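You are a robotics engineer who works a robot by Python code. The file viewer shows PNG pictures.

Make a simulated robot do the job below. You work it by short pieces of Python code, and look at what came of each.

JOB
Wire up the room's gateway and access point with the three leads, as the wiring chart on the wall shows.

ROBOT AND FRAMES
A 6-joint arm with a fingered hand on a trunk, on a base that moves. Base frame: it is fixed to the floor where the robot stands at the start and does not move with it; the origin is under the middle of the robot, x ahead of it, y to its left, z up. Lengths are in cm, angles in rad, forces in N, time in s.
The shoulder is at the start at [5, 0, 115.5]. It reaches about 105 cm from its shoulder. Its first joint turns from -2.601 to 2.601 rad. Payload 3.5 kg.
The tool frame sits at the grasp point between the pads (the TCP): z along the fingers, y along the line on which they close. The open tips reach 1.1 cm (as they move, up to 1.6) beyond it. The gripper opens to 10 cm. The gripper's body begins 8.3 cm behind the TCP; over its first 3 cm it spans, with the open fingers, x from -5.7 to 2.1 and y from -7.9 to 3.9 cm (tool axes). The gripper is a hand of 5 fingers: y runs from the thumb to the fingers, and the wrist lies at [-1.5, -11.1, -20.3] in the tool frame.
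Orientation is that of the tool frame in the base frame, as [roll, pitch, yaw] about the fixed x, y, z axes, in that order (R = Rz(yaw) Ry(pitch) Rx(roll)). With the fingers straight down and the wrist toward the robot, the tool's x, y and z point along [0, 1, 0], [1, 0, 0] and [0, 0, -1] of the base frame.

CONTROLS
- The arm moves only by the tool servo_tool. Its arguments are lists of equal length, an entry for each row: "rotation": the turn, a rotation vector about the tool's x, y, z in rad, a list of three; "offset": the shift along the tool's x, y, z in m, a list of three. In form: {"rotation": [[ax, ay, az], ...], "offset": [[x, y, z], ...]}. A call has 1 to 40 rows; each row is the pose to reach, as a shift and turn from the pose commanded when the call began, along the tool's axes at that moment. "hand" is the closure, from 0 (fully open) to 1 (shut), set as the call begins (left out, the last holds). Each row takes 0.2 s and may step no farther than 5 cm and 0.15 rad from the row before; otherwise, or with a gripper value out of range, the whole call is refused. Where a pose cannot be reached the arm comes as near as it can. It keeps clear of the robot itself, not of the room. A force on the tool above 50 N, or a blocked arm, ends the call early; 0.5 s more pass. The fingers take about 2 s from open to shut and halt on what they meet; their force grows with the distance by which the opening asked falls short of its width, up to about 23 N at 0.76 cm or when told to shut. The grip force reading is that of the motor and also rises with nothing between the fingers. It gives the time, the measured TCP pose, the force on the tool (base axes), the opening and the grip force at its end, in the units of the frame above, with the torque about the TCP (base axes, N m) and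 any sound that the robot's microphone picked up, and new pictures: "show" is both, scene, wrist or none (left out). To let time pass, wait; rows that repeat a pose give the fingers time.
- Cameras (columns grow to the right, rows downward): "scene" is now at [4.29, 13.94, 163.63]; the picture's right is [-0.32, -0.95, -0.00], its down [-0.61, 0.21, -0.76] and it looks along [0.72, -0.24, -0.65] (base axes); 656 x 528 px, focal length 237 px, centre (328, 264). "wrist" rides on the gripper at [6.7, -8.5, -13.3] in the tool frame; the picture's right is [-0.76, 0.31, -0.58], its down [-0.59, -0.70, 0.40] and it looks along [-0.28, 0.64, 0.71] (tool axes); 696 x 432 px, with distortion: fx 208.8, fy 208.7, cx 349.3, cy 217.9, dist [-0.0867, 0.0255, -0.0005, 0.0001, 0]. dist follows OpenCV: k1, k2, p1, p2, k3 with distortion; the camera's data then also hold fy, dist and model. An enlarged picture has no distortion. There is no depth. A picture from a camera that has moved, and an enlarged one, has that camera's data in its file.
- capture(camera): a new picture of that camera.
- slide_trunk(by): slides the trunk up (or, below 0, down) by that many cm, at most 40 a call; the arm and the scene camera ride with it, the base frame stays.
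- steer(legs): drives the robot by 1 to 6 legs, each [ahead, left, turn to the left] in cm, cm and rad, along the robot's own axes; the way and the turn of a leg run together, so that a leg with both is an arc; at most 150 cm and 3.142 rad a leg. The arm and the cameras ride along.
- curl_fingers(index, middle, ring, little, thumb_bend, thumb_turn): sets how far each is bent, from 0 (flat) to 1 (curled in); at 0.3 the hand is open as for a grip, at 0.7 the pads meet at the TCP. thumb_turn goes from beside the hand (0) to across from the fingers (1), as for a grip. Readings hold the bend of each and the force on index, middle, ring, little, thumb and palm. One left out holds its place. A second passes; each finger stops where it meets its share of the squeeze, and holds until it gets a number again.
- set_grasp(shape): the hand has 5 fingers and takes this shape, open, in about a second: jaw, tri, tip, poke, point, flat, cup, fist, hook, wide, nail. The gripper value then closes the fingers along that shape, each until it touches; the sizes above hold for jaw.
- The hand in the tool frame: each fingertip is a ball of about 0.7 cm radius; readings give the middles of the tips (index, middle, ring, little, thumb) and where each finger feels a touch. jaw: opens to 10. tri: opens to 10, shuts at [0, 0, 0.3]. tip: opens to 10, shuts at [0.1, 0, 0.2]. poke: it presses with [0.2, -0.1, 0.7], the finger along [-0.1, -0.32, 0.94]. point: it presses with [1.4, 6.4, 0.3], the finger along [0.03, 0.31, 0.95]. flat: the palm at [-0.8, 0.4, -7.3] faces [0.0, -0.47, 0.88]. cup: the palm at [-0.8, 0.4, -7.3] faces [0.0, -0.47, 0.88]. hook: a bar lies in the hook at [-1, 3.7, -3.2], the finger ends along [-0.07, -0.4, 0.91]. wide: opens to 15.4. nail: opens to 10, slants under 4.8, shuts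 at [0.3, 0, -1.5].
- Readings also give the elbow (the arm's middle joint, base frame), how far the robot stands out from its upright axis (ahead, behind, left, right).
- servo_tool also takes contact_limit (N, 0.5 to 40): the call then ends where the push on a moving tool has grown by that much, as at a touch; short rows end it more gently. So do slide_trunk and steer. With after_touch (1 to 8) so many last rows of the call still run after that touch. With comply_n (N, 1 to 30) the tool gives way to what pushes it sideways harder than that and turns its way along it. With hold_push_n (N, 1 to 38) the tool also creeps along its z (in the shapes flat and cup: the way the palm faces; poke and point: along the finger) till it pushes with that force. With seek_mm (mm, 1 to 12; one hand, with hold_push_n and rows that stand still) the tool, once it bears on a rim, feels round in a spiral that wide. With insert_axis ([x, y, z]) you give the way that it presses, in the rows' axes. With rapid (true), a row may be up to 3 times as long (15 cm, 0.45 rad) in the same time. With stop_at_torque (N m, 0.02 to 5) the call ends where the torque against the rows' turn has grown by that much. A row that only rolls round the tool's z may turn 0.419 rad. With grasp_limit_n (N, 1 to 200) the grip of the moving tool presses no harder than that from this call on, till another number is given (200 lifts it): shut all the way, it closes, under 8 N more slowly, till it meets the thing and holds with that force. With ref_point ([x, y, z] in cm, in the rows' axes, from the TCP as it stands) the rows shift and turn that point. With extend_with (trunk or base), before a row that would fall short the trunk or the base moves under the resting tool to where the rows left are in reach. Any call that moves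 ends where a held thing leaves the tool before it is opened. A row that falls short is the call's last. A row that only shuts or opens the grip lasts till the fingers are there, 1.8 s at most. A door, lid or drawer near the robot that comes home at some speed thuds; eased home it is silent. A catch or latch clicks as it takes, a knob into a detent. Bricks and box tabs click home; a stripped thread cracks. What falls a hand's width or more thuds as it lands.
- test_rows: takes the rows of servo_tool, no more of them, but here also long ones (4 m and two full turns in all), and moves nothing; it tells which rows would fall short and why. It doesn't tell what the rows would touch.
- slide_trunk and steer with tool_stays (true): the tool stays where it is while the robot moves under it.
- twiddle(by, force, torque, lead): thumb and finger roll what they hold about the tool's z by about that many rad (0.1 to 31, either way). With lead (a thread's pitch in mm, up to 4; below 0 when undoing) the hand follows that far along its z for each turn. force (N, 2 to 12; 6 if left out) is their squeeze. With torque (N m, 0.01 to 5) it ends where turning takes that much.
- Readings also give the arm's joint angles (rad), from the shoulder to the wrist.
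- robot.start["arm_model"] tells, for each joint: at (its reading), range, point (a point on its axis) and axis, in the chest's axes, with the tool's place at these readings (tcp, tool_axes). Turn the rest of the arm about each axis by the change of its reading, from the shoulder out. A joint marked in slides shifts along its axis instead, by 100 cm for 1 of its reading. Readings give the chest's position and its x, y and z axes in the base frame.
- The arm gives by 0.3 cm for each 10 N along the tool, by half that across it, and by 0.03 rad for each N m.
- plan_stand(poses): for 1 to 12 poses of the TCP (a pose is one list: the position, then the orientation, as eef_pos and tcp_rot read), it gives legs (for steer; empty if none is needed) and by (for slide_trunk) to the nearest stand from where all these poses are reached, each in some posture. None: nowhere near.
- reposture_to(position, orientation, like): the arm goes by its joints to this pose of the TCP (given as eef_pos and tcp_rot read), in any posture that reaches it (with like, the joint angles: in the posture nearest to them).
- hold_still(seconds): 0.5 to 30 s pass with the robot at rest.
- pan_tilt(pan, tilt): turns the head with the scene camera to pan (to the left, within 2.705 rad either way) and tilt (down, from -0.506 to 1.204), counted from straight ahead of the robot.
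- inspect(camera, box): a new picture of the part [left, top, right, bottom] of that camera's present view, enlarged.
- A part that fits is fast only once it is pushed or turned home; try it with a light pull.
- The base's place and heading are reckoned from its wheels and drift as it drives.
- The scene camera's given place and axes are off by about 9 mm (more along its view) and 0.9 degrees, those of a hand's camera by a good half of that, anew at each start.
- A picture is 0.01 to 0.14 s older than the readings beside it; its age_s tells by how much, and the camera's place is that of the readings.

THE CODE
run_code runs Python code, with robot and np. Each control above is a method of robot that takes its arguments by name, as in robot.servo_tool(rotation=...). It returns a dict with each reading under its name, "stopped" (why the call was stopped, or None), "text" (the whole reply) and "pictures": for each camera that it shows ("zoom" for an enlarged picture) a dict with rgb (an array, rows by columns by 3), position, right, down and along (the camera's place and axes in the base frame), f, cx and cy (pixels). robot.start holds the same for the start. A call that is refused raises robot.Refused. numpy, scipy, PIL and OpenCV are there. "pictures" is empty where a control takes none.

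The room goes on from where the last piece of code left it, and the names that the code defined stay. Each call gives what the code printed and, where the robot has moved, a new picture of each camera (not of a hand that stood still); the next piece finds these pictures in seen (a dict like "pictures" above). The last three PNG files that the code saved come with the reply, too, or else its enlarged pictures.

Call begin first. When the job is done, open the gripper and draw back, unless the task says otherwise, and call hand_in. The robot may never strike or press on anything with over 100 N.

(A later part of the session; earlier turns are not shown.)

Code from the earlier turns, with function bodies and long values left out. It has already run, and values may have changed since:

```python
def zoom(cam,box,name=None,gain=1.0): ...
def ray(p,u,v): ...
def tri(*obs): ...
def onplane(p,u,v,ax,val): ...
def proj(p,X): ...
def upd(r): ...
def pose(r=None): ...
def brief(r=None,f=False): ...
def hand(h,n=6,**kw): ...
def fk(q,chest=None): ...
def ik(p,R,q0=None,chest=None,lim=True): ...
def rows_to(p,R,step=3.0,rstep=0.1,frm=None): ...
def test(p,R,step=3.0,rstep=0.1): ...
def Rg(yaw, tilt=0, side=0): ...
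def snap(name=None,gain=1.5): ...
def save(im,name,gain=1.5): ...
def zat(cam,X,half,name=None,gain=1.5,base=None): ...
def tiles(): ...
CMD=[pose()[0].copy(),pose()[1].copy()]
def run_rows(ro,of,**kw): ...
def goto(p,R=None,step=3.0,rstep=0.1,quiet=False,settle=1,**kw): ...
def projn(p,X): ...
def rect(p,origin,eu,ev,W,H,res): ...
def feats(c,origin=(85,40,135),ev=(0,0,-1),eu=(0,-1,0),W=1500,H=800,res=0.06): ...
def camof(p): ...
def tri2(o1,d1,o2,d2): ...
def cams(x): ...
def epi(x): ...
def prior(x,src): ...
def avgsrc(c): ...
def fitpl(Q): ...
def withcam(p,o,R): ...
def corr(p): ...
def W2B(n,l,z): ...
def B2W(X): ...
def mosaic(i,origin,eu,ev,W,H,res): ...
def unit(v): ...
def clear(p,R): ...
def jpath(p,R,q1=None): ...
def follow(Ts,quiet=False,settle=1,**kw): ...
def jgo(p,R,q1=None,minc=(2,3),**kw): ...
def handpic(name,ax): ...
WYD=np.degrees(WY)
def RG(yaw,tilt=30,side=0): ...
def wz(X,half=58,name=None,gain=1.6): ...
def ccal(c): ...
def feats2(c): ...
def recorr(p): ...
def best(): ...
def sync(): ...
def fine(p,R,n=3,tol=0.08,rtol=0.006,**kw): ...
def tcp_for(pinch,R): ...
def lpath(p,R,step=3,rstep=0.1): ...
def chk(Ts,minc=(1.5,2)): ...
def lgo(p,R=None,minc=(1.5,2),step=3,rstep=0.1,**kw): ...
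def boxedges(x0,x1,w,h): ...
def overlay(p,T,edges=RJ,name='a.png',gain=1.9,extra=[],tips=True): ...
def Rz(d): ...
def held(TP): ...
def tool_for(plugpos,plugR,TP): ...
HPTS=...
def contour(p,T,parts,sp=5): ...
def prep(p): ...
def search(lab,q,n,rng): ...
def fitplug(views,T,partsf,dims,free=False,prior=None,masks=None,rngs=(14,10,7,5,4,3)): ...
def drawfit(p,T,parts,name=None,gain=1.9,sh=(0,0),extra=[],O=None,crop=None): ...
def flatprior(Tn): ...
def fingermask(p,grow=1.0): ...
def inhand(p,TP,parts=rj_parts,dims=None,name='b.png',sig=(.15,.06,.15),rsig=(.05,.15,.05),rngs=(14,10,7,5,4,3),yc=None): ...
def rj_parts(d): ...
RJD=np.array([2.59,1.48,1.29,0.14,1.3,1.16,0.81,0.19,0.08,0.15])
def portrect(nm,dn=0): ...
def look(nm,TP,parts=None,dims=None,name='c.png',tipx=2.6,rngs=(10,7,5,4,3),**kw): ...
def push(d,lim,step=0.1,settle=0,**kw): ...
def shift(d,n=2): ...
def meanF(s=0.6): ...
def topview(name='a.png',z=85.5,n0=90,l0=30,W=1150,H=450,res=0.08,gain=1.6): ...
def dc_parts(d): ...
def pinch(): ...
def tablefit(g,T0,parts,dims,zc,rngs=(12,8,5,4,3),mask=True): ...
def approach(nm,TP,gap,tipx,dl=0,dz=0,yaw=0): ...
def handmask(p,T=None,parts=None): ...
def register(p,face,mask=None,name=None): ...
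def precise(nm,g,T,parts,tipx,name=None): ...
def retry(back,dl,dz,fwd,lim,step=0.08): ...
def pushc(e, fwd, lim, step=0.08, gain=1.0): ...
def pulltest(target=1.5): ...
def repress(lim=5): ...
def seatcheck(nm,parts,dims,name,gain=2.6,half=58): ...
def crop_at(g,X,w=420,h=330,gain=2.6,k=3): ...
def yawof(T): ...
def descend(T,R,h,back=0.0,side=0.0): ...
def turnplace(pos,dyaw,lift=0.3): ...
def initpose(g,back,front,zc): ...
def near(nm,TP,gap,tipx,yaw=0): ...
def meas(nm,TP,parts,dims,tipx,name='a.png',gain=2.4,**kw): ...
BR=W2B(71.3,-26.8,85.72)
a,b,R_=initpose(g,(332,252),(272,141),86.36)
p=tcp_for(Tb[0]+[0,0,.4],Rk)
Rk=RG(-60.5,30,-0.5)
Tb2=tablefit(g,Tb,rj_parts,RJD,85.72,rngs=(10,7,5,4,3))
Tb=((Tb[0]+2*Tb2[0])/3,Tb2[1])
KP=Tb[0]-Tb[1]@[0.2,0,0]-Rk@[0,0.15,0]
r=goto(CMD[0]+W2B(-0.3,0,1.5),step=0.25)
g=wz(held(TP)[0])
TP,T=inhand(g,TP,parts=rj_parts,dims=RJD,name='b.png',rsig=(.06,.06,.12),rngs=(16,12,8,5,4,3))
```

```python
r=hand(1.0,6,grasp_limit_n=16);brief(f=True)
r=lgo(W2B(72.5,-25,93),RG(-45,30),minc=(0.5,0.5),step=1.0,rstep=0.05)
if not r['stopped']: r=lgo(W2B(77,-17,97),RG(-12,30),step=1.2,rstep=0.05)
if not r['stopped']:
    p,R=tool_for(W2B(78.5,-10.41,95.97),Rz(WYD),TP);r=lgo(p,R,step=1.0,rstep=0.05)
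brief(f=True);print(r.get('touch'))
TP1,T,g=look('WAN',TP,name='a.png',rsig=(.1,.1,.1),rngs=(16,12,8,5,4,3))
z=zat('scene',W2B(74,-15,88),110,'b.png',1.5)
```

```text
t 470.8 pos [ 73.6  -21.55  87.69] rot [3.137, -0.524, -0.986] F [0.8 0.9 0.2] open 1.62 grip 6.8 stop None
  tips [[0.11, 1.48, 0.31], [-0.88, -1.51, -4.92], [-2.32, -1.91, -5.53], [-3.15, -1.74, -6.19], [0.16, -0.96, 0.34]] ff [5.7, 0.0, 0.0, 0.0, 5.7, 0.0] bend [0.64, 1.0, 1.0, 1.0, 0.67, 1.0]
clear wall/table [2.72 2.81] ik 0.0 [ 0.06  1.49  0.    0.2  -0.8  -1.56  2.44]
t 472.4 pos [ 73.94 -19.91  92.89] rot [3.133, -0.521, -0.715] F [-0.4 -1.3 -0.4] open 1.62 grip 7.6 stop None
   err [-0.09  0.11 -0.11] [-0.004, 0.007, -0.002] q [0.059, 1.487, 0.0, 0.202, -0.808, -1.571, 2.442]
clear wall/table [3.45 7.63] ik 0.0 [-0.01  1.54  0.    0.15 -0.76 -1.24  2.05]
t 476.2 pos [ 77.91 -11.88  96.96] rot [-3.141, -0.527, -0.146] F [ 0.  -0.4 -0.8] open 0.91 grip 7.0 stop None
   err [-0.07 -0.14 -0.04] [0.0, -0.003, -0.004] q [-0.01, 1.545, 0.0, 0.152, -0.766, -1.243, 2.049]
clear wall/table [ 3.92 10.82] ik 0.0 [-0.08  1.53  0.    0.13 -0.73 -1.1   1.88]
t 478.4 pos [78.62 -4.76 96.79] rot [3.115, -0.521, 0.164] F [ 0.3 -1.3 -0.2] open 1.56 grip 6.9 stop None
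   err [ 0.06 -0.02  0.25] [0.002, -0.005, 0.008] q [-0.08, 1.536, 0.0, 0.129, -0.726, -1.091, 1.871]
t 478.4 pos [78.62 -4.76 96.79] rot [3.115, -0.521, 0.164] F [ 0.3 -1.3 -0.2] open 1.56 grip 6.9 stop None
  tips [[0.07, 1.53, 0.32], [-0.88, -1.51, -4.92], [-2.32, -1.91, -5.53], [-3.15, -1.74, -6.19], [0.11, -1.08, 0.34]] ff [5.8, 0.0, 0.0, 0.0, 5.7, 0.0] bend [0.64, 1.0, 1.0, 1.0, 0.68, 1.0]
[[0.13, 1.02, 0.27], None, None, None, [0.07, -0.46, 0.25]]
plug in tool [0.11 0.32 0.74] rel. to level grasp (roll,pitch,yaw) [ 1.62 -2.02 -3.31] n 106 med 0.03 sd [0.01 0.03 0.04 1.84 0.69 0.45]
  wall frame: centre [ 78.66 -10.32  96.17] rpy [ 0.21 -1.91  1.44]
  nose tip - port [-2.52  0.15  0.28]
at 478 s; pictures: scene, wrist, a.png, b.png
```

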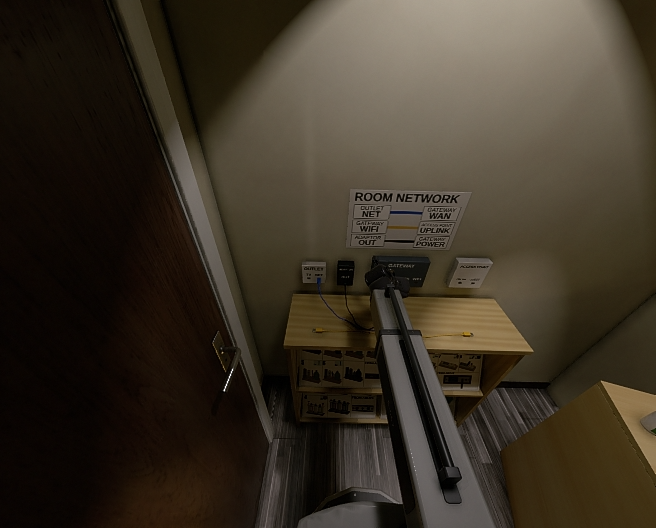

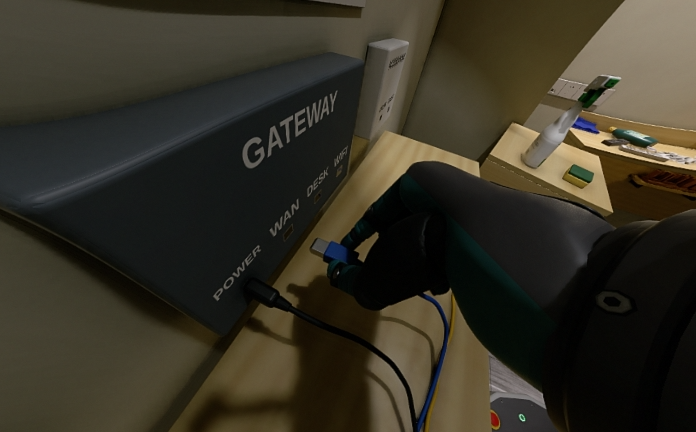

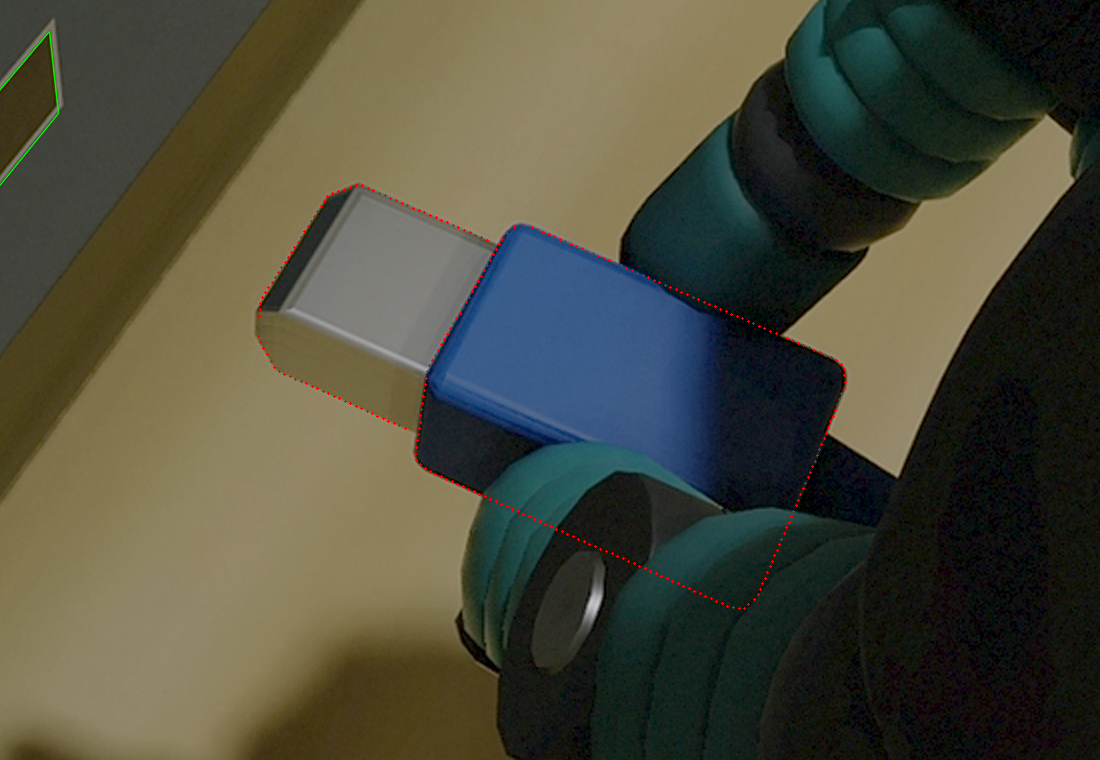

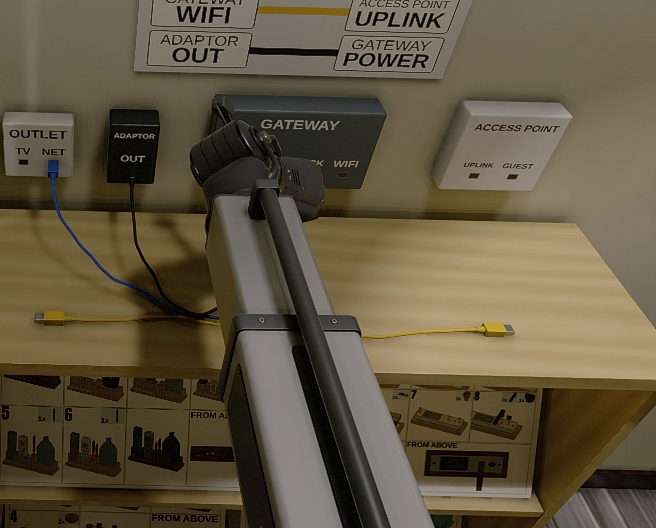

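```python
near('WAN',TP1,0.45,2.6)
TP2,e,gn,Tn=meas('WAN',TP1,rj_parts,RJD,2.6,gain=2.0)
```

```text
plug in tool [0.11 0.32 0.73] rel. to level grasp (roll,pitch,yaw) [ 1.9  -2.51 -3.4 ] n 105 med 0.03 sd [0.01 0.03 0.04 1.67 0.7  0.45]
  wall frame: centre [ 80.83 -10.54  95.89] rpy [ 0.22 -0.39 -0.28]
  nose tip - port [-0.35 -0.14 -0.06]
  register: shift [-0.13  0.05 -0.09] rot [-0.0002, 0.0046, 0.001] ncc 0.885 sd [0.   0.01 0.01]
  PRECISE tip - port [-0.55 -0.13 -0.15] rpy [ 0.13 -0.25 -0.49]
at 480 s; pictures: scene, wrist, a.png
```

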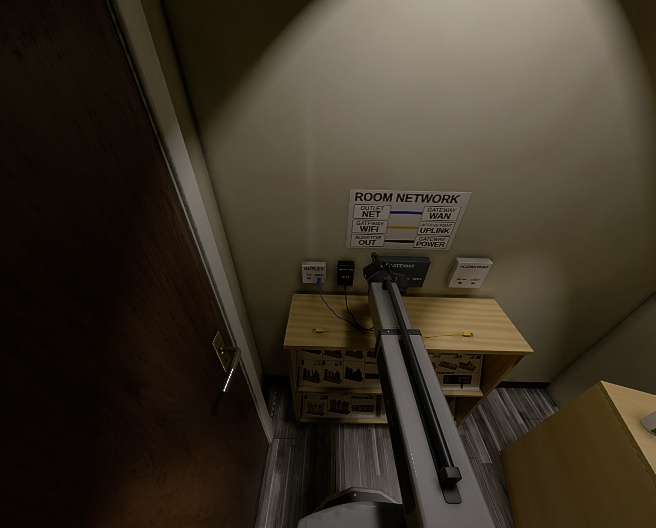

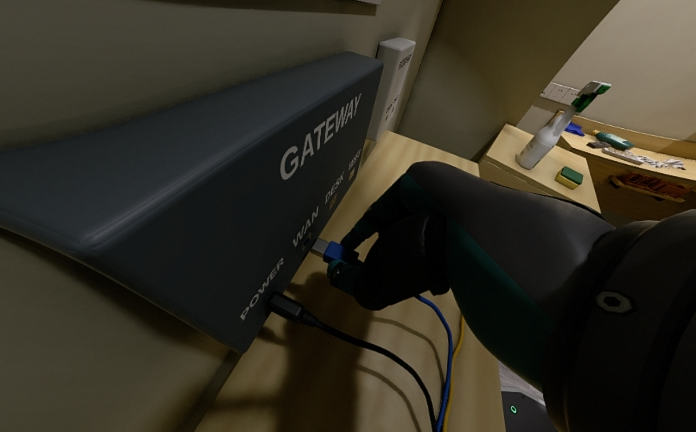

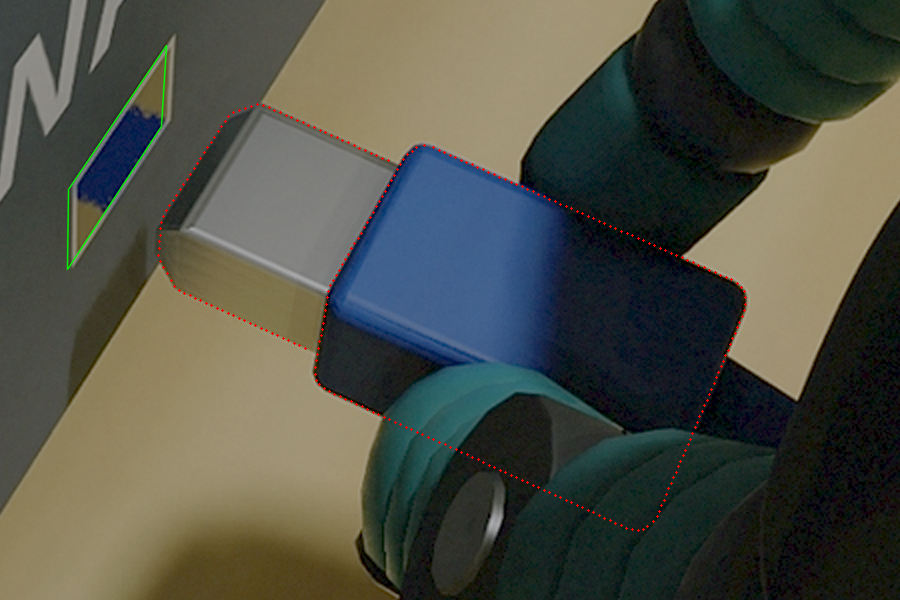

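```python
r=pushc(np.array([0,-0.04,-0.05]),1.2,4)
TP3,e,gn,Tn=meas('WAN',TP2,rj_parts,RJD,2.6,gain=2.0)
```

```text
push: pinch [ 81.1  -10.08  96.25] F [-2.92 -0.2   0.3 ] grip 15.3 stop stopped in row 16: t []
plug in tool [0.04 0.24 0.71] rel. to level grasp (roll,pitch,yaw) [ 1.56 -2.03 -1.02] n 101 med 0.02 sd [0.01 0.03 0.04 1.74 0.74 0.5 ]
  wall frame: centre [ 81.29 -10.32  95.89] rpy [-0.03  0.14  1.98]
  nose tip - port [ 0.11  0.18 -0.09]
  register: shift [-0.05  0.05  0.03] rot [-0.0, 0.0012, 0.0002] ncc 0.936 sd [0.   0.01 0.01]
  PRECISE tip - port [ 0.04  0.22 -0.06] rpy [-0.05  0.18  1.93]
at 484 s; pictures: scene, wrist, a.png
```

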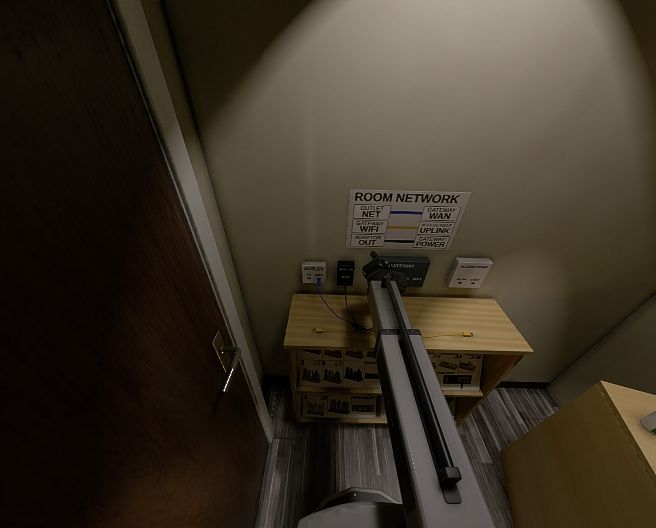

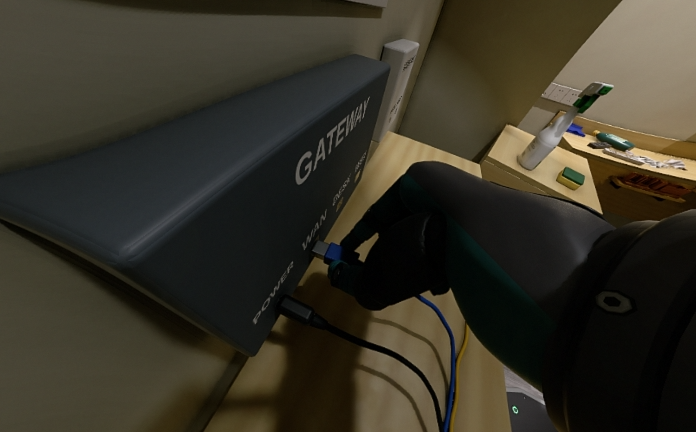

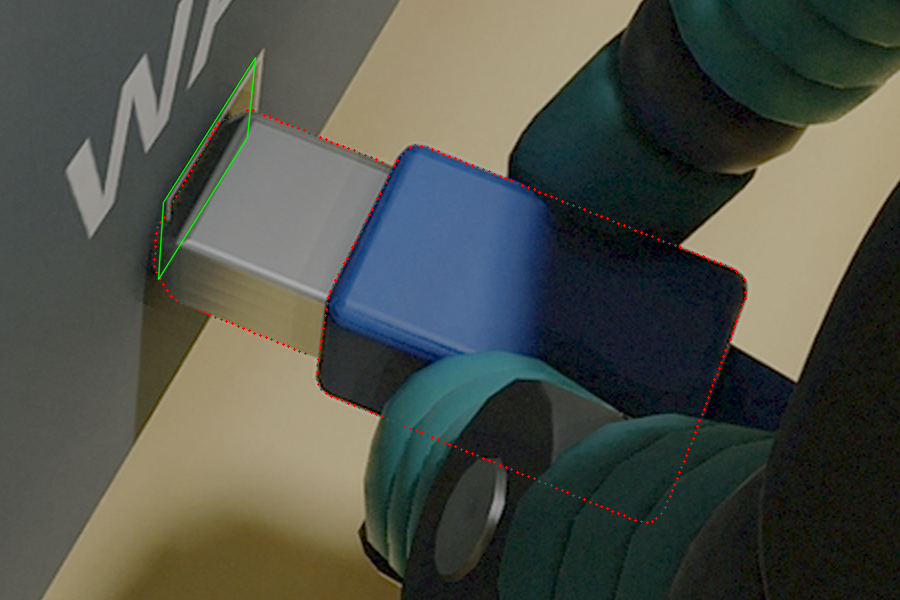

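```python
retry(0.25,-0.15,0.05,0,0)
TP4,e,gn,Tn=meas('WAN',TP3,rj_parts,RJD,2.6,gain=2.0,name='b.png')
r=pushc(e*np.array([0,1,0.7]),-e[0]+0.7,4)
TP5,e,gn,Tn=meas('WAN',TP4,rj_parts,RJD,2.6,gain=2.0)
```

```text
plug in tool [0.16 0.29 0.72] rel. to level grasp (roll,pitch,yaw) [ 2.28 -3.22 -4.85] n 103 med 0.12 sd [0.01 0.03 0.04 1.74 0.73 0.47]
  wall frame: centre [ 81.33 -10.54  95.98] rpy [ 0.57 -1.17 -1.71]
  nose tip - port [ 0.15 -0.21  0.06]
  register: shift [-0.02  0.09  0.05] rot [-0.0001, 0.0009, 0.0009] ncc 0.943 sd [0.   0.01 0.01]
  PRECISE tip - port [ 0.11 -0.13  0.11] rpy [ 0.56 -1.17 -1.78]
push: pinch [ 81.39 -10.17  96.28] F [-2.92 -1.61  0.1 ] grip 15.7 stop  []
plug in tool [0.09 0.35 0.64] rel. to level grasp (roll,pitch,yaw) [ 1.51 -2.17 -2.99] n 95 med 0.04 sd [0.01 0.03 0.04 1.78 0.78 0.52]
  wall frame: centre [ 81.6  -10.52  96.01] rpy [-0.22 -0.03  0.02]
  nose tip - port [ 0.42 -0.11  0.04]
  register: shift [-0.03  0.08 -0.03] rot [-0.0006, 0.0008, 0.001] ncc 0.933 sd [0.   0.01 0.01]
  PRECISE tip - port [ 0.39 -0.03  0.01] rpy [-0.2  -0.03 -0.05]
at 487 s; pictures: scene, wrist, b.png, a.png
```

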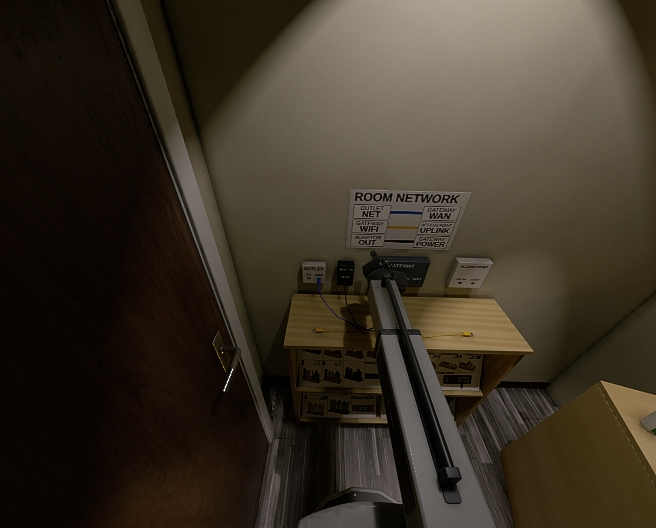

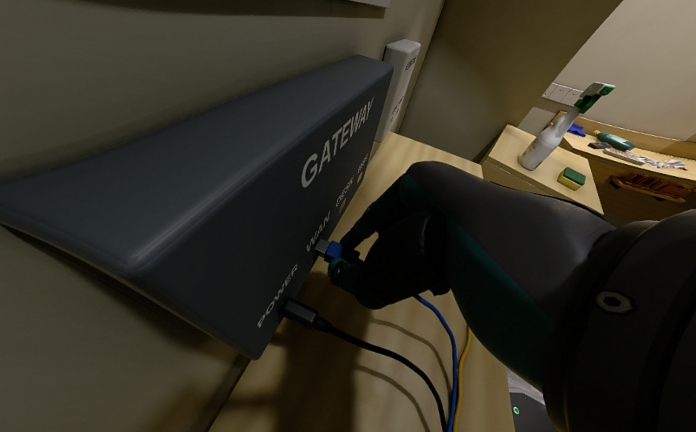

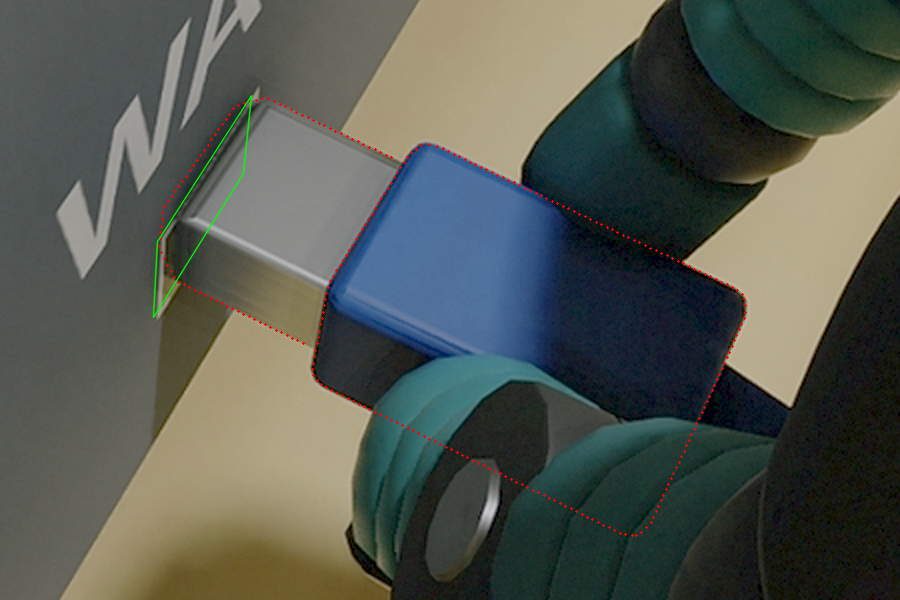

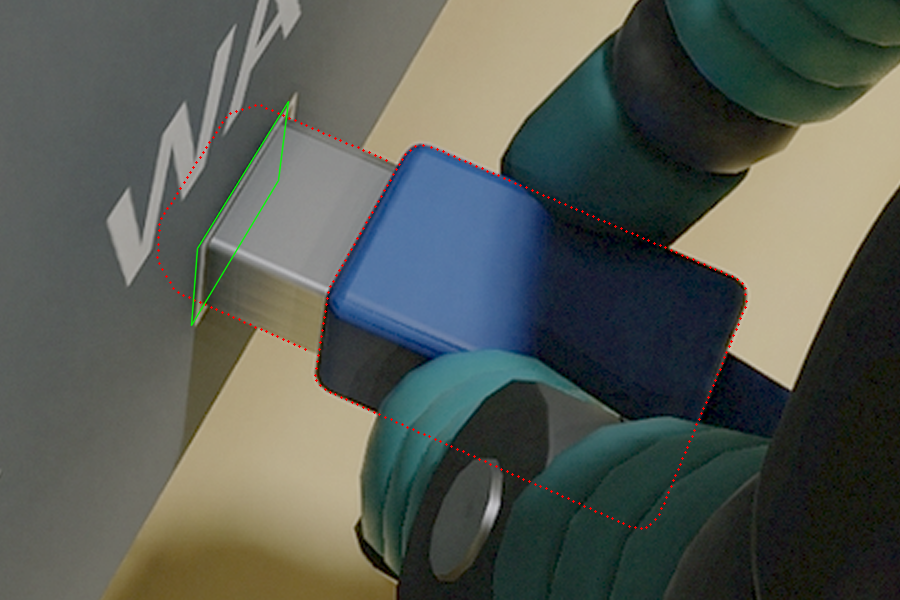

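```python
r=hand(1.0,3,grasp_limit_n=24);sync()
r=pushc(np.array([0,0.04,0]),1.7,12);print(meanF());brief(f=True)
g=seatcheck('WAN',rj_parts,RJD,'a.png',gain=2.0)
```

```text
push: pinch [ 82.32 -10.23  96.28] F [-7.59  0.42  0.4 ] grip 22.8 stop stopped in row 22: t ['heard: snap']
[-7.62  0.72  1.01]
t 493.1 pos [82.63 -4.61 96.38] rot [3.113, -0.48, 0.138] F [-6.8  0.3  1.3] open 0.78 grip 22.6 stop None
  tips [[0.16, 1.39, 0.3], [-0.88, -1.51, -4.92], [-2.28, -1.93, -5.54], [-3.15, -1.74, -6.19], [0.14, -1.09, 0.32]] ff [20.4, 0.0, 0.0, 0.0, 21.0, 0.0] bend [0.64, 1.0, 1.0, 1.0, 0.69, 1.0]
  register: shift [-0.   -0.07 -0.02] rot [0.0013, 0.0019, 0.0016] ncc 0.922 sd [0.   0.01 0.01]
at 493 s; pictures: scene, wrist, a.png
```

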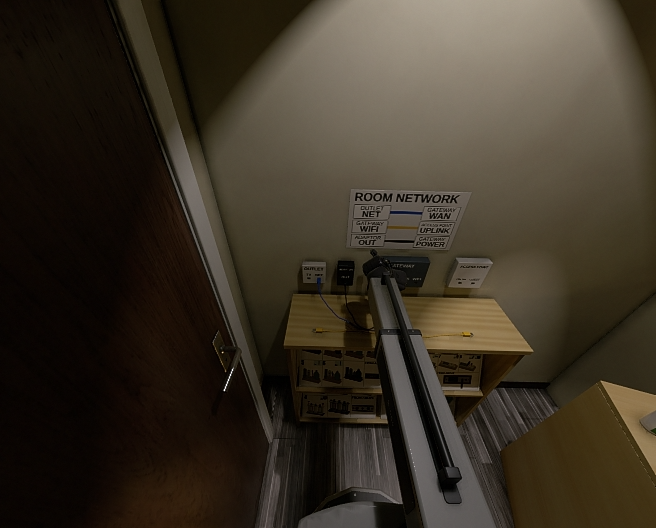

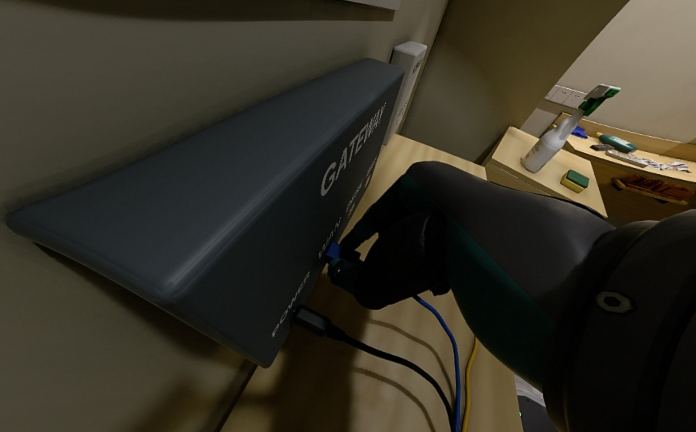

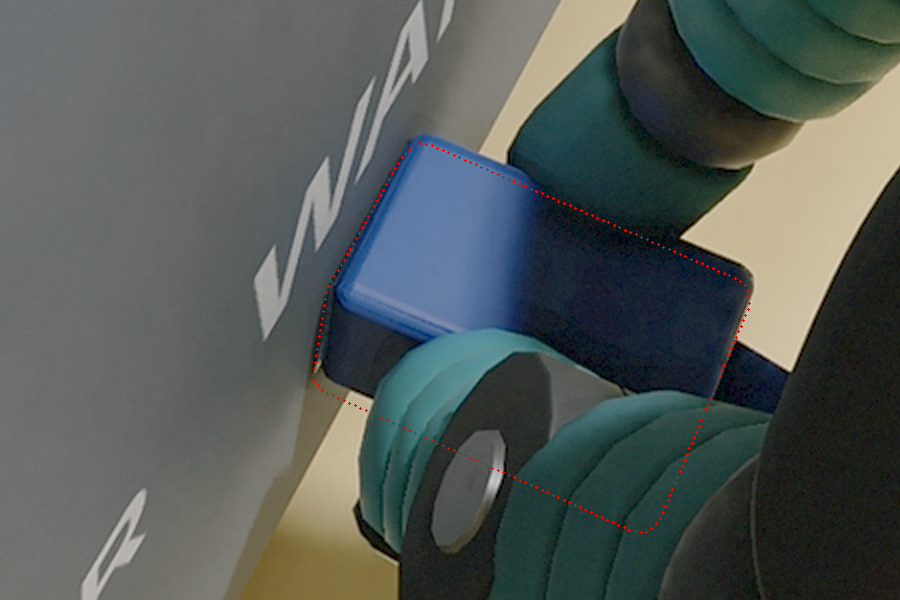

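```python
r=push((0.4,0,0),6,step=0.06);print(meanF())
shift((-0.1,0,0),2);print(meanF())
r=hand(0.7,8);brief(f=True);sync()
g=seatcheck('WAN',rj_parts,RJD,'a.png',gain=2.0)
goto(CMD[0]+W2B(-1.5,0,3),step=0.7,contact_limit=4,quiet=True)
goto(CMD[0]+W2B(-7,-1,4.5),step=2,quiet=True)
lgo(W2B(72,-25,105),RG(50,20))
lgo(W2B(72,-42,104),RG(85,0))
z=zat('scene',W2B(74,-15,88),110,'c.png',1.5)
z=zat('scene',W2B(68,0,88),50,'b.png',1.7)
```

```text
push: pinch [ 82.35 -10.15  96.17] F [-5.97  0.71 -0.5 ] grip 22.9 stop stopped in row 7: the force on the tool changed by as much as was asked; the commanded pose now lies on the row's line, as far along as the tool got []
[-6.3   0.86 -0.58]
shift: pinch [ 82.32 -10.2   96.31] F [-3.28 -1.08  1.1 ] grip 23.3
[-2.82 -1.    0.58]
t 499.8 pos [82.66 -4.62 96.39] rot [3.112, -0.481, 0.136] F [-0.2 -0.4  0. ] open 3.04 grip 0.0 stop None
  tips [[0.04, 2.23, 0.4], [-0.88, -1.16, -3.29], [-2.45, -1.72, -4.1], [-3.31, -1.61, -4.94], [0.0, -2.36, 0.3]] ff [0.0, 0.1, 0.0, 0.0, 0.0, 0.1] bend [0.56, 0.91, 0.94, 0.96, 0.58, 1.0]
  register: shift [-0.03  0.03 -0.08] rot [0.0009, 0.0028, 0.0003] ncc 0.914 sd [0.   0.01 0.01]
clear wall/table [ 8.97 18.39] ik 0.0 [ 0.36  1.71  0.    0.11  0.12 -1.    0.36]
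t 505.5 pos [ 73.41 -20.41 105.04] rot [3.14, -0.356, 0.946] F [-0.3  0.6  0.7] open 3.04 grip 0.1 stop None
   err [-0.12 -0.35  0.04] [0.005, -0.005, 0.005] q [0.365, 1.707, 0.0, 0.108, 0.136, -0.993, 0.349]
clear wall/table [ 7.78 18.3 ] ik 0.0 [ 0.58  1.7   0.    0.23  0.36 -1.15 -0.62]
t 508.4 pos [ 75.04 -37.01 103.94] rot [-3.138, 0.001, 1.544] F [-0.1  0.8  0.7] open 3.04 grip 0.0 stop None
   err [ 0.36  0.01 -0.06] [-0.001, 0.004, -0.007] q [0.574, 1.695, 0.0, 0.227, 0.347, -1.15, -0.602]
at 508 s; pictures: scene, wrist, a.png, c.png, b.png
```

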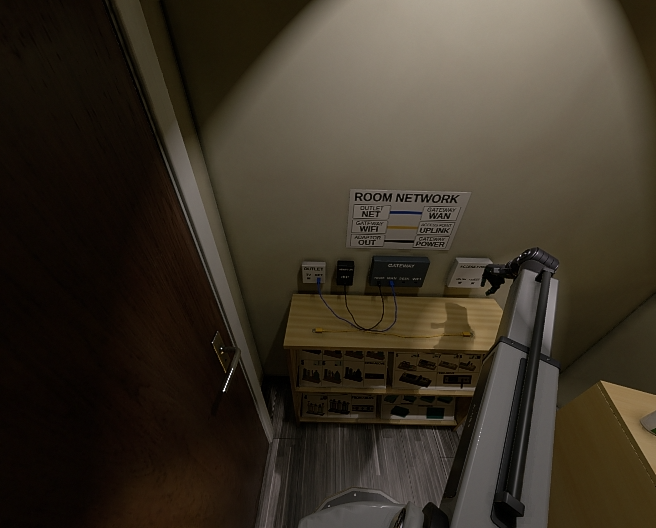

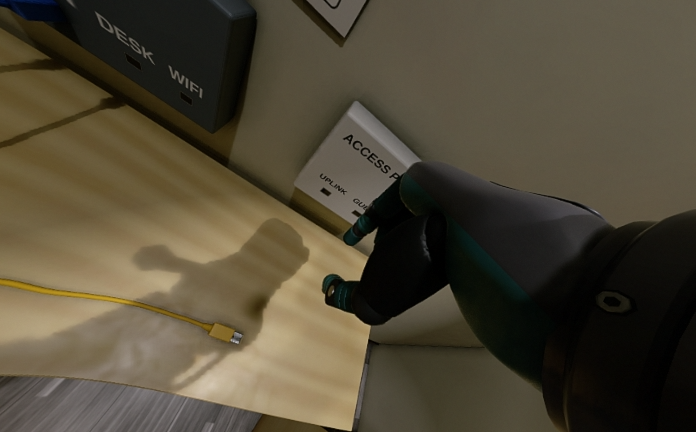

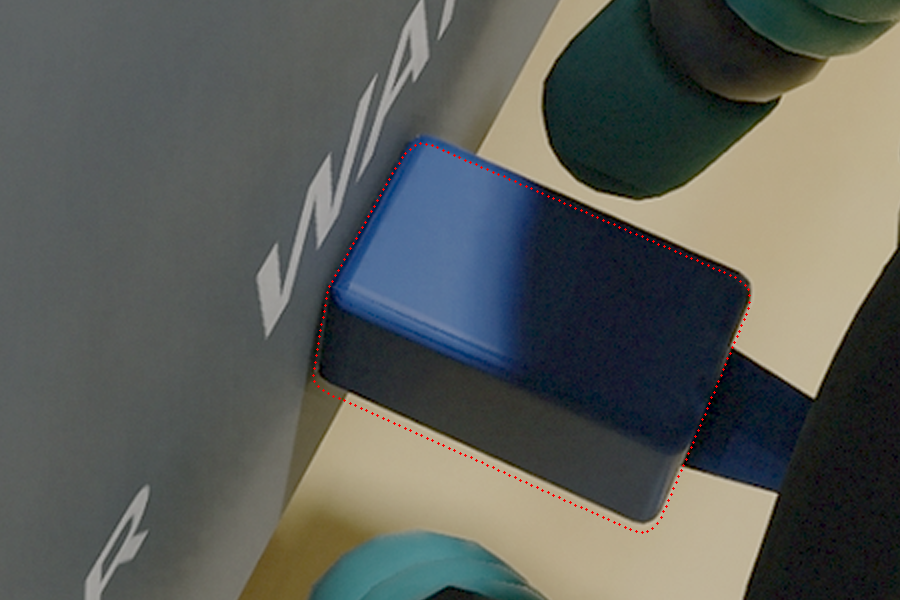

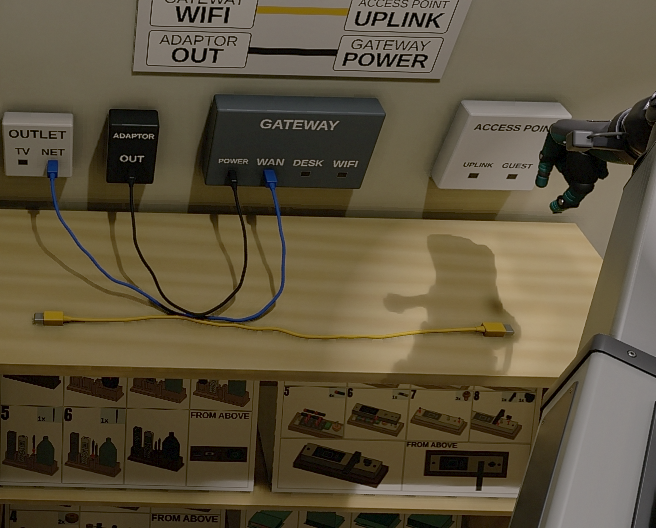

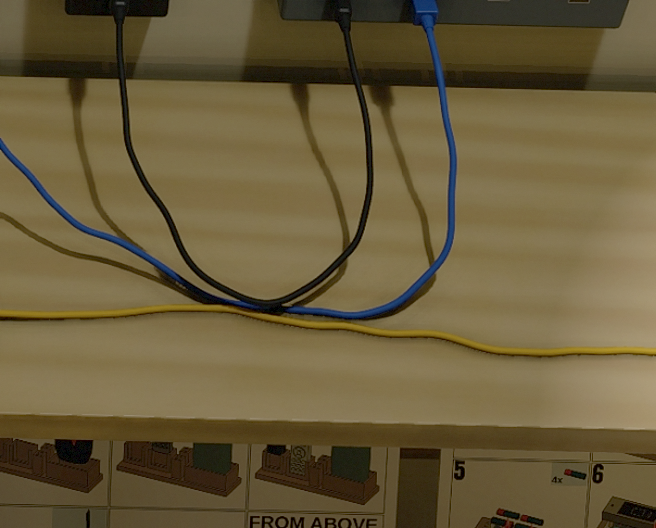

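```python
YR=W2B(65.3,-38.6,85.72)
lgo(W2B(69,-38,98),RG(30,25))
lgo(W2B(62,-36,93),RG(-40,30))
g=wz(YR);Ty=tablefit(g,(YR,Rz(-90+WYD)),rj_parts,RJD,85.72,rngs=(20,14,10,7,5,4,3));drawfit(g,Ty,rj_parts(RJD),'a.png',crop=(900,600),gain=1.3)
for yaw in (-90,-85,-80):
    R=RG(yaw,30);p=tcp_for(Ty[0]+[0,0,.3],R);print(yaw,ik(p,R,lim=False),clear(p,R),ik(p+[0,0,5],R,lim=False)[0])
```

```text
clear wall/table [ 7.83 12.33] ik 0.0 [ 0.52  1.58  0.    0.12  0.05 -0.82  0.59]
t 511.0 pos [ 71.31 -33.24  98.08] rot [-3.139, -0.435, 0.597] F [ 0.  -0.1 -0.5] open 3.04 grip 0.1 stop None
   err [-0.11 -0.01  0.08] [0.001, 0.002, 0.007] q [0.518, 1.576, 0.0, 0.117, 0.051, -0.819, 0.585]
clear wall/table [13.77  7.34] ik 0.0 [ 0.28  1.48  0.    0.11 -0.81 -1.34  2.24]
t 514.6 pos [ 64.25 -31.68  92.92] rot [3.139, -0.524, -0.631] F [ 0.  -0.4  0. ] open 3.04 grip 0.0 stop None
   err [-0.05  0.03 -0.08] [-0.002, 0.001, -0.002] q [0.274, 1.473, 0.0, 0.11, -0.808, -1.339, 2.246]
plug [ 65.3  -38.41  85.72] [ -0.     0.03 -90.16] med 0.12
-90 (array([ 0.29,  1.41,  0.  ,  0.29, -0.66, -1.89,  2.91]), 1.5064573193852856e-14) (np.float64(2.3958822653721965), np.float64(0.5927045603123418)) [ 0.29  1.48  0.    0.29 -0.67 -1.94  2.87]
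-85 (array([ 0.28,  1.41,  0.  ,  0.28, -0.69, -1.83,  2.85]), 3.1210146667591e-14) (np.float64(3.4528178521777333), np.float64(0.5927045603123418)) [ 0.28  1.47  0.    0.27 -0.7  -1.88  2.8 ]
-80 (array([ 0.28,  1.41,  0.  ,  0.27, -0.72, -1.78,  2.79]), 3.448608307263761e-14) (np.float64(4.586187223335759), np.float64(0.5927045603123418)) [ 0.28  1.47  0.    0.26 -0.73 -1.83  2.74]
at 515 s; pictures: scene, wrist, a.png
```

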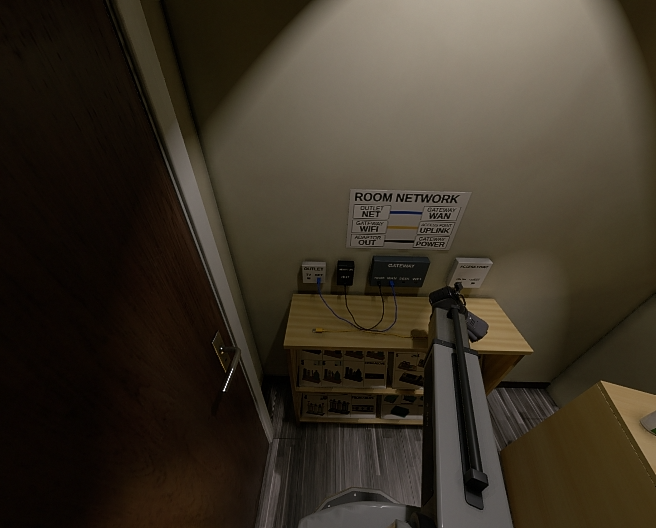

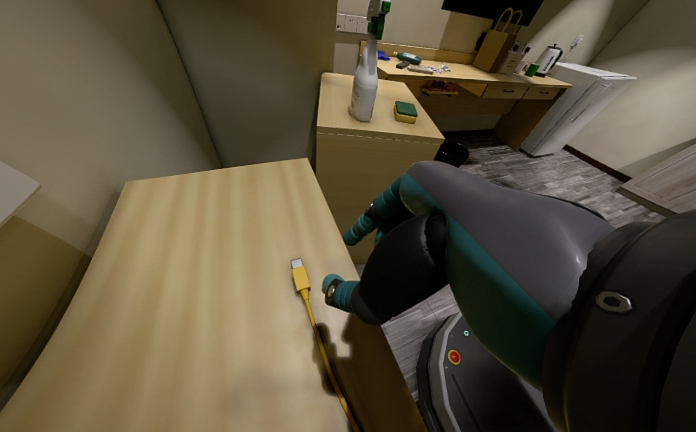

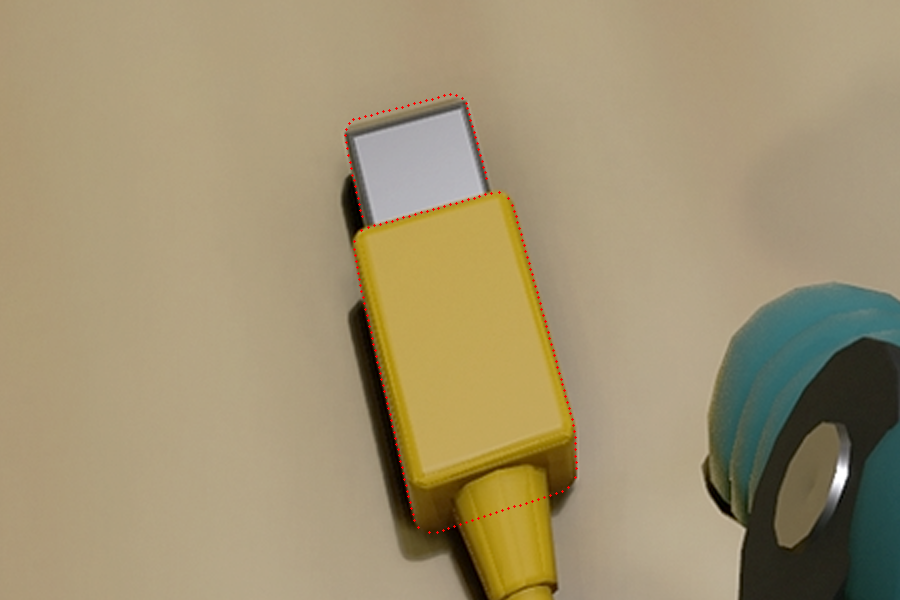

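```python
Rk=RG(-86.5,30,-0.5);KP=Ty[0]-Ty[1]@[0.2,0,0]-Rk@[0,0.1,0];KP[2]=86.0
sync();r=test(tcp_for(KP+[0,0,2],Rk),Rk)
if 'every row is in reach' in r['text']:
    lgo(tcp_for(KP+W2B(0,0,4),Rk),Rk,step=2,rstep=0.07)
    lgo(tcp_for(KP+W2B(0,0,1.8),Rk),Rk,minc=(0.8,1),step=1,contact_limit=4)
    g=wz(Ty[0]);Ty2=tablefit(g,Ty,rj_parts,RJD,85.72,rngs=(10,7,5,4,3));drawfit(g,Ty2,rj_parts(RJD),'a.png',crop=(900,600),gain=1.3)
```

```text
every row is in reach
fingertips at the last pose, as now bent (base frame): [[65.6, -33.9, 88.0], [68.6, -30.9, 90.7], [68.9, -29.1, 90.6], [68.7, -28.0, 90.9], [70.0, -33.3, 88.0]]
clear wall/table [2.88 4.55] ik 0.0 [ 0.28  1.46  0.    0.28 -0.7  -1.9   2.83]
t 517.4 pos [ 67.73 -33.53  90.35] rot [3.136, -0.525, -1.443] F [ 0.6 -0.1 -0.4] open 3.04 grip 0.0 stop None
   err [-0.09 -0.04  0.12] [-0.001, -0.004, -0.004] q [0.279, 1.459, 0.0, 0.279, -0.695, -1.897, 2.836]
clear wall/table [2.88 2.35] ik 0.0 [ 0.28  1.43  0.    0.28 -0.69 -1.88  2.85]
t 518.9 pos [ 67.7  -33.43  87.95] rot [3.125, -0.527, -1.434] F [-0.2  0.2 -0.4] open 3.04 grip 0.0 stop None
   err [-0.12  0.06 -0.08] [-0.004, 0.005, -0.0] q [0.278, 1.428, 0.0, 0.281, -0.693, -1.878, 2.852]
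plug [ 65.28 -38.41  85.71] [  0.01   0.02 -89.77] med 0.03
at 519 s; pictures: scene, wrist, a.png
```

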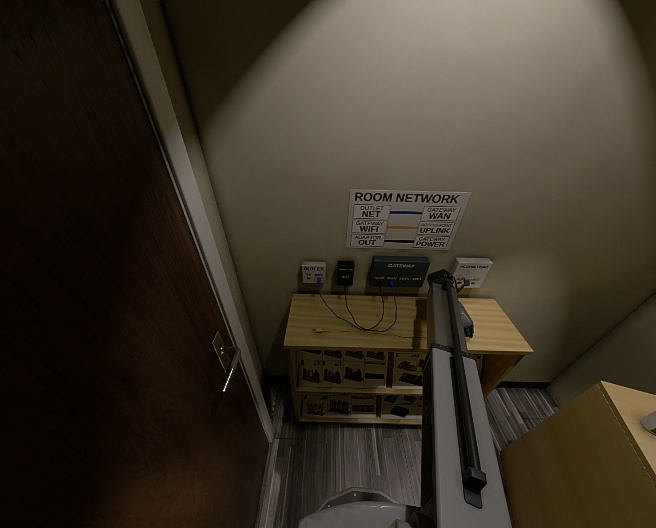

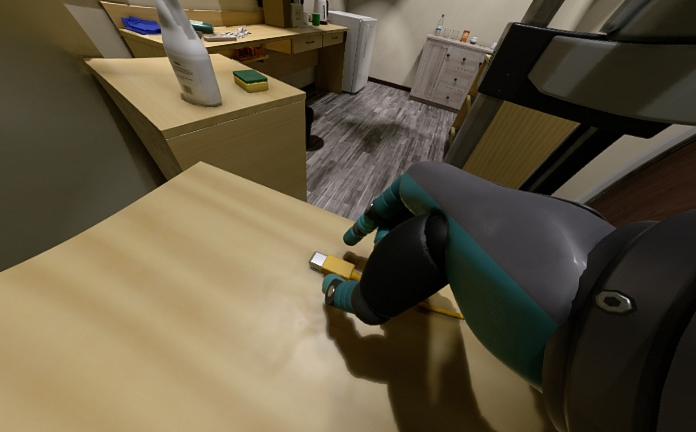

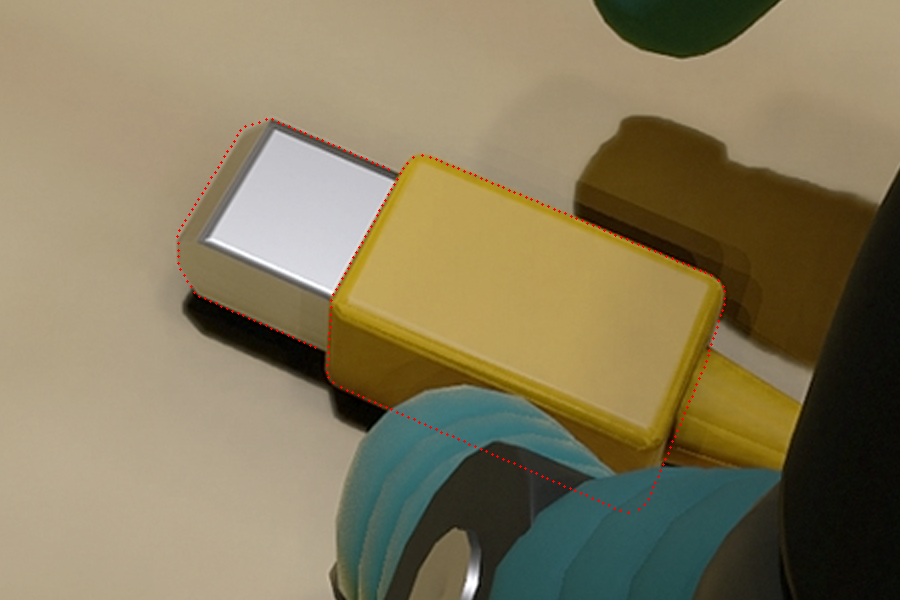

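```python
def grab(T,Rk,KP,parts,dims,lim1=8,lim2=16,gain=1.4):
    fine(tcp_for(KP+[0,0,1.2],Rk),Rk,n=2,tol=0.13,contact_limit=3)
    r=push((0,0,-1.6),4,step=0.1);print('target',B2W(KP),r['finger forces'],r.get('touch'))
    assert pinch()[2]<86.25,'stopped high'
    g=wz(T[0],name='a.png',gain=gain)
    r=hand(1.0,12,grasp_limit_n=lim1);brief(f=True);print(r.get('touch'))
    sync();TP=(CMD[1].T@(T[0]-CMD[0]),CMD[1].T@T[1]);print(TP[0])
    r=goto(CMD[0]+W2B(0,0,1.5),step=0.25)
    r=hand(1.0,5,grasp_limit_n=lim2);brief(f=True);print(r.get('touch'))
    TP=(np.array([TP[0][0],0.25,TP[0][2]]),TP[1])
    g=wz(held(TP)[0]);TP,T=inhand(g,TP,parts=parts,dims=dims,name=None,rsig=(.06,.06,.12),rngs=(16,12,8,5,4,3));drawfit(g,T,parts(dims),'b.png',gain=gain,crop=(900,600))
    return TP
TY=grab(Ty2,Rk,KP,rj_parts,RJD)
```

```text
fine err(wall) [ 0.08 -0.04 -0.08] [0.004, -0.0, -0.001] F [0.12 0.29 0.4 ]
push: pinch [ 65.42 -38.23  86.03] F [ 1.18 -0.28  1.5 ] grip 0.1 stop stopped in row 16: the force on the tool changed by as much as was asked; the commanded pose now lies on the row's line, as far along as the tool got []
target [ 65.4 -38.2  86. ] [0.0, 0.1, 0.0, 0.0, 1.3, 0.0] [None, None, None, None, [-0.46, -2.41, 1.22]]
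t 527.2 pos [ 67.75 -33.49  86.2 ] rot [3.133, -0.52, -1.439] F [-0.4 -0.7  0.6] open 1.89 grip 3.6 stop None
  tips [[0.1, 1.47, 0.32], [-0.8, -1.47, -4.14], [-2.28, -1.83, -4.89], [-3.2, -1.73, -5.72], [0.07, -1.08, 0.19]] ff [2.6, 0.1, 0.0, 0.1, 2.7, 0.0] bend [0.64, 0.97, 0.99, 1.0, 0.66, 1.0]
[[0.02, 1.02, 0.3], None, None, None, [0.02, -0.46, 0.22]]
[0.07 0.15 0.63]
t 528.9 pos [ 67.89 -33.4   87.84] rot [3.132, -0.518, -1.439] F [-0.1  0.2 -0.6] open 1.89 grip 3.4 stop None
   err [0.04 0.11 0.11] [0.002, 0.001, -0.001] q [0.279, 1.426, 0.0, 0.283, -0.684, -1.873, 2.852]
t 530.0 pos [ 67.9  -33.4   87.84] rot [3.135, -0.52, -1.439] F [ 0.3 -0.1 -0.6] open 1.25 grip 7.0 stop None
  tips [[0.07, 1.38, 0.32], [-0.79, -1.57, -4.79], [-2.28, -1.87, -5.38], [-3.15, -1.66, -6.18], [0.07, -1.08, 0.19]] ff [6.7, 0.0, 0.0, 0.0, 6.7, 0.0] bend [0.64, 1.0, 1.0, 1.0, 0.66, 1.0]
[[0.1, 1.01, 0.34], None, None, None, [0.01, -0.5, 0.19]]
plug in tool [0.16 0.27 0.71] rel. to level grasp (roll,pitch,yaw) [ 3.46 -0.41 -0.46] n 108 med 0.41 sd [0.02 0.01 0.04 0.7  1.91 0.44]
  wall frame: centre [ 65.22 -38.47  87.26] rpy [  3.03  -0.18 -87.03]
at 530 s; pictures: scene, wrist, a.png, b.png
```

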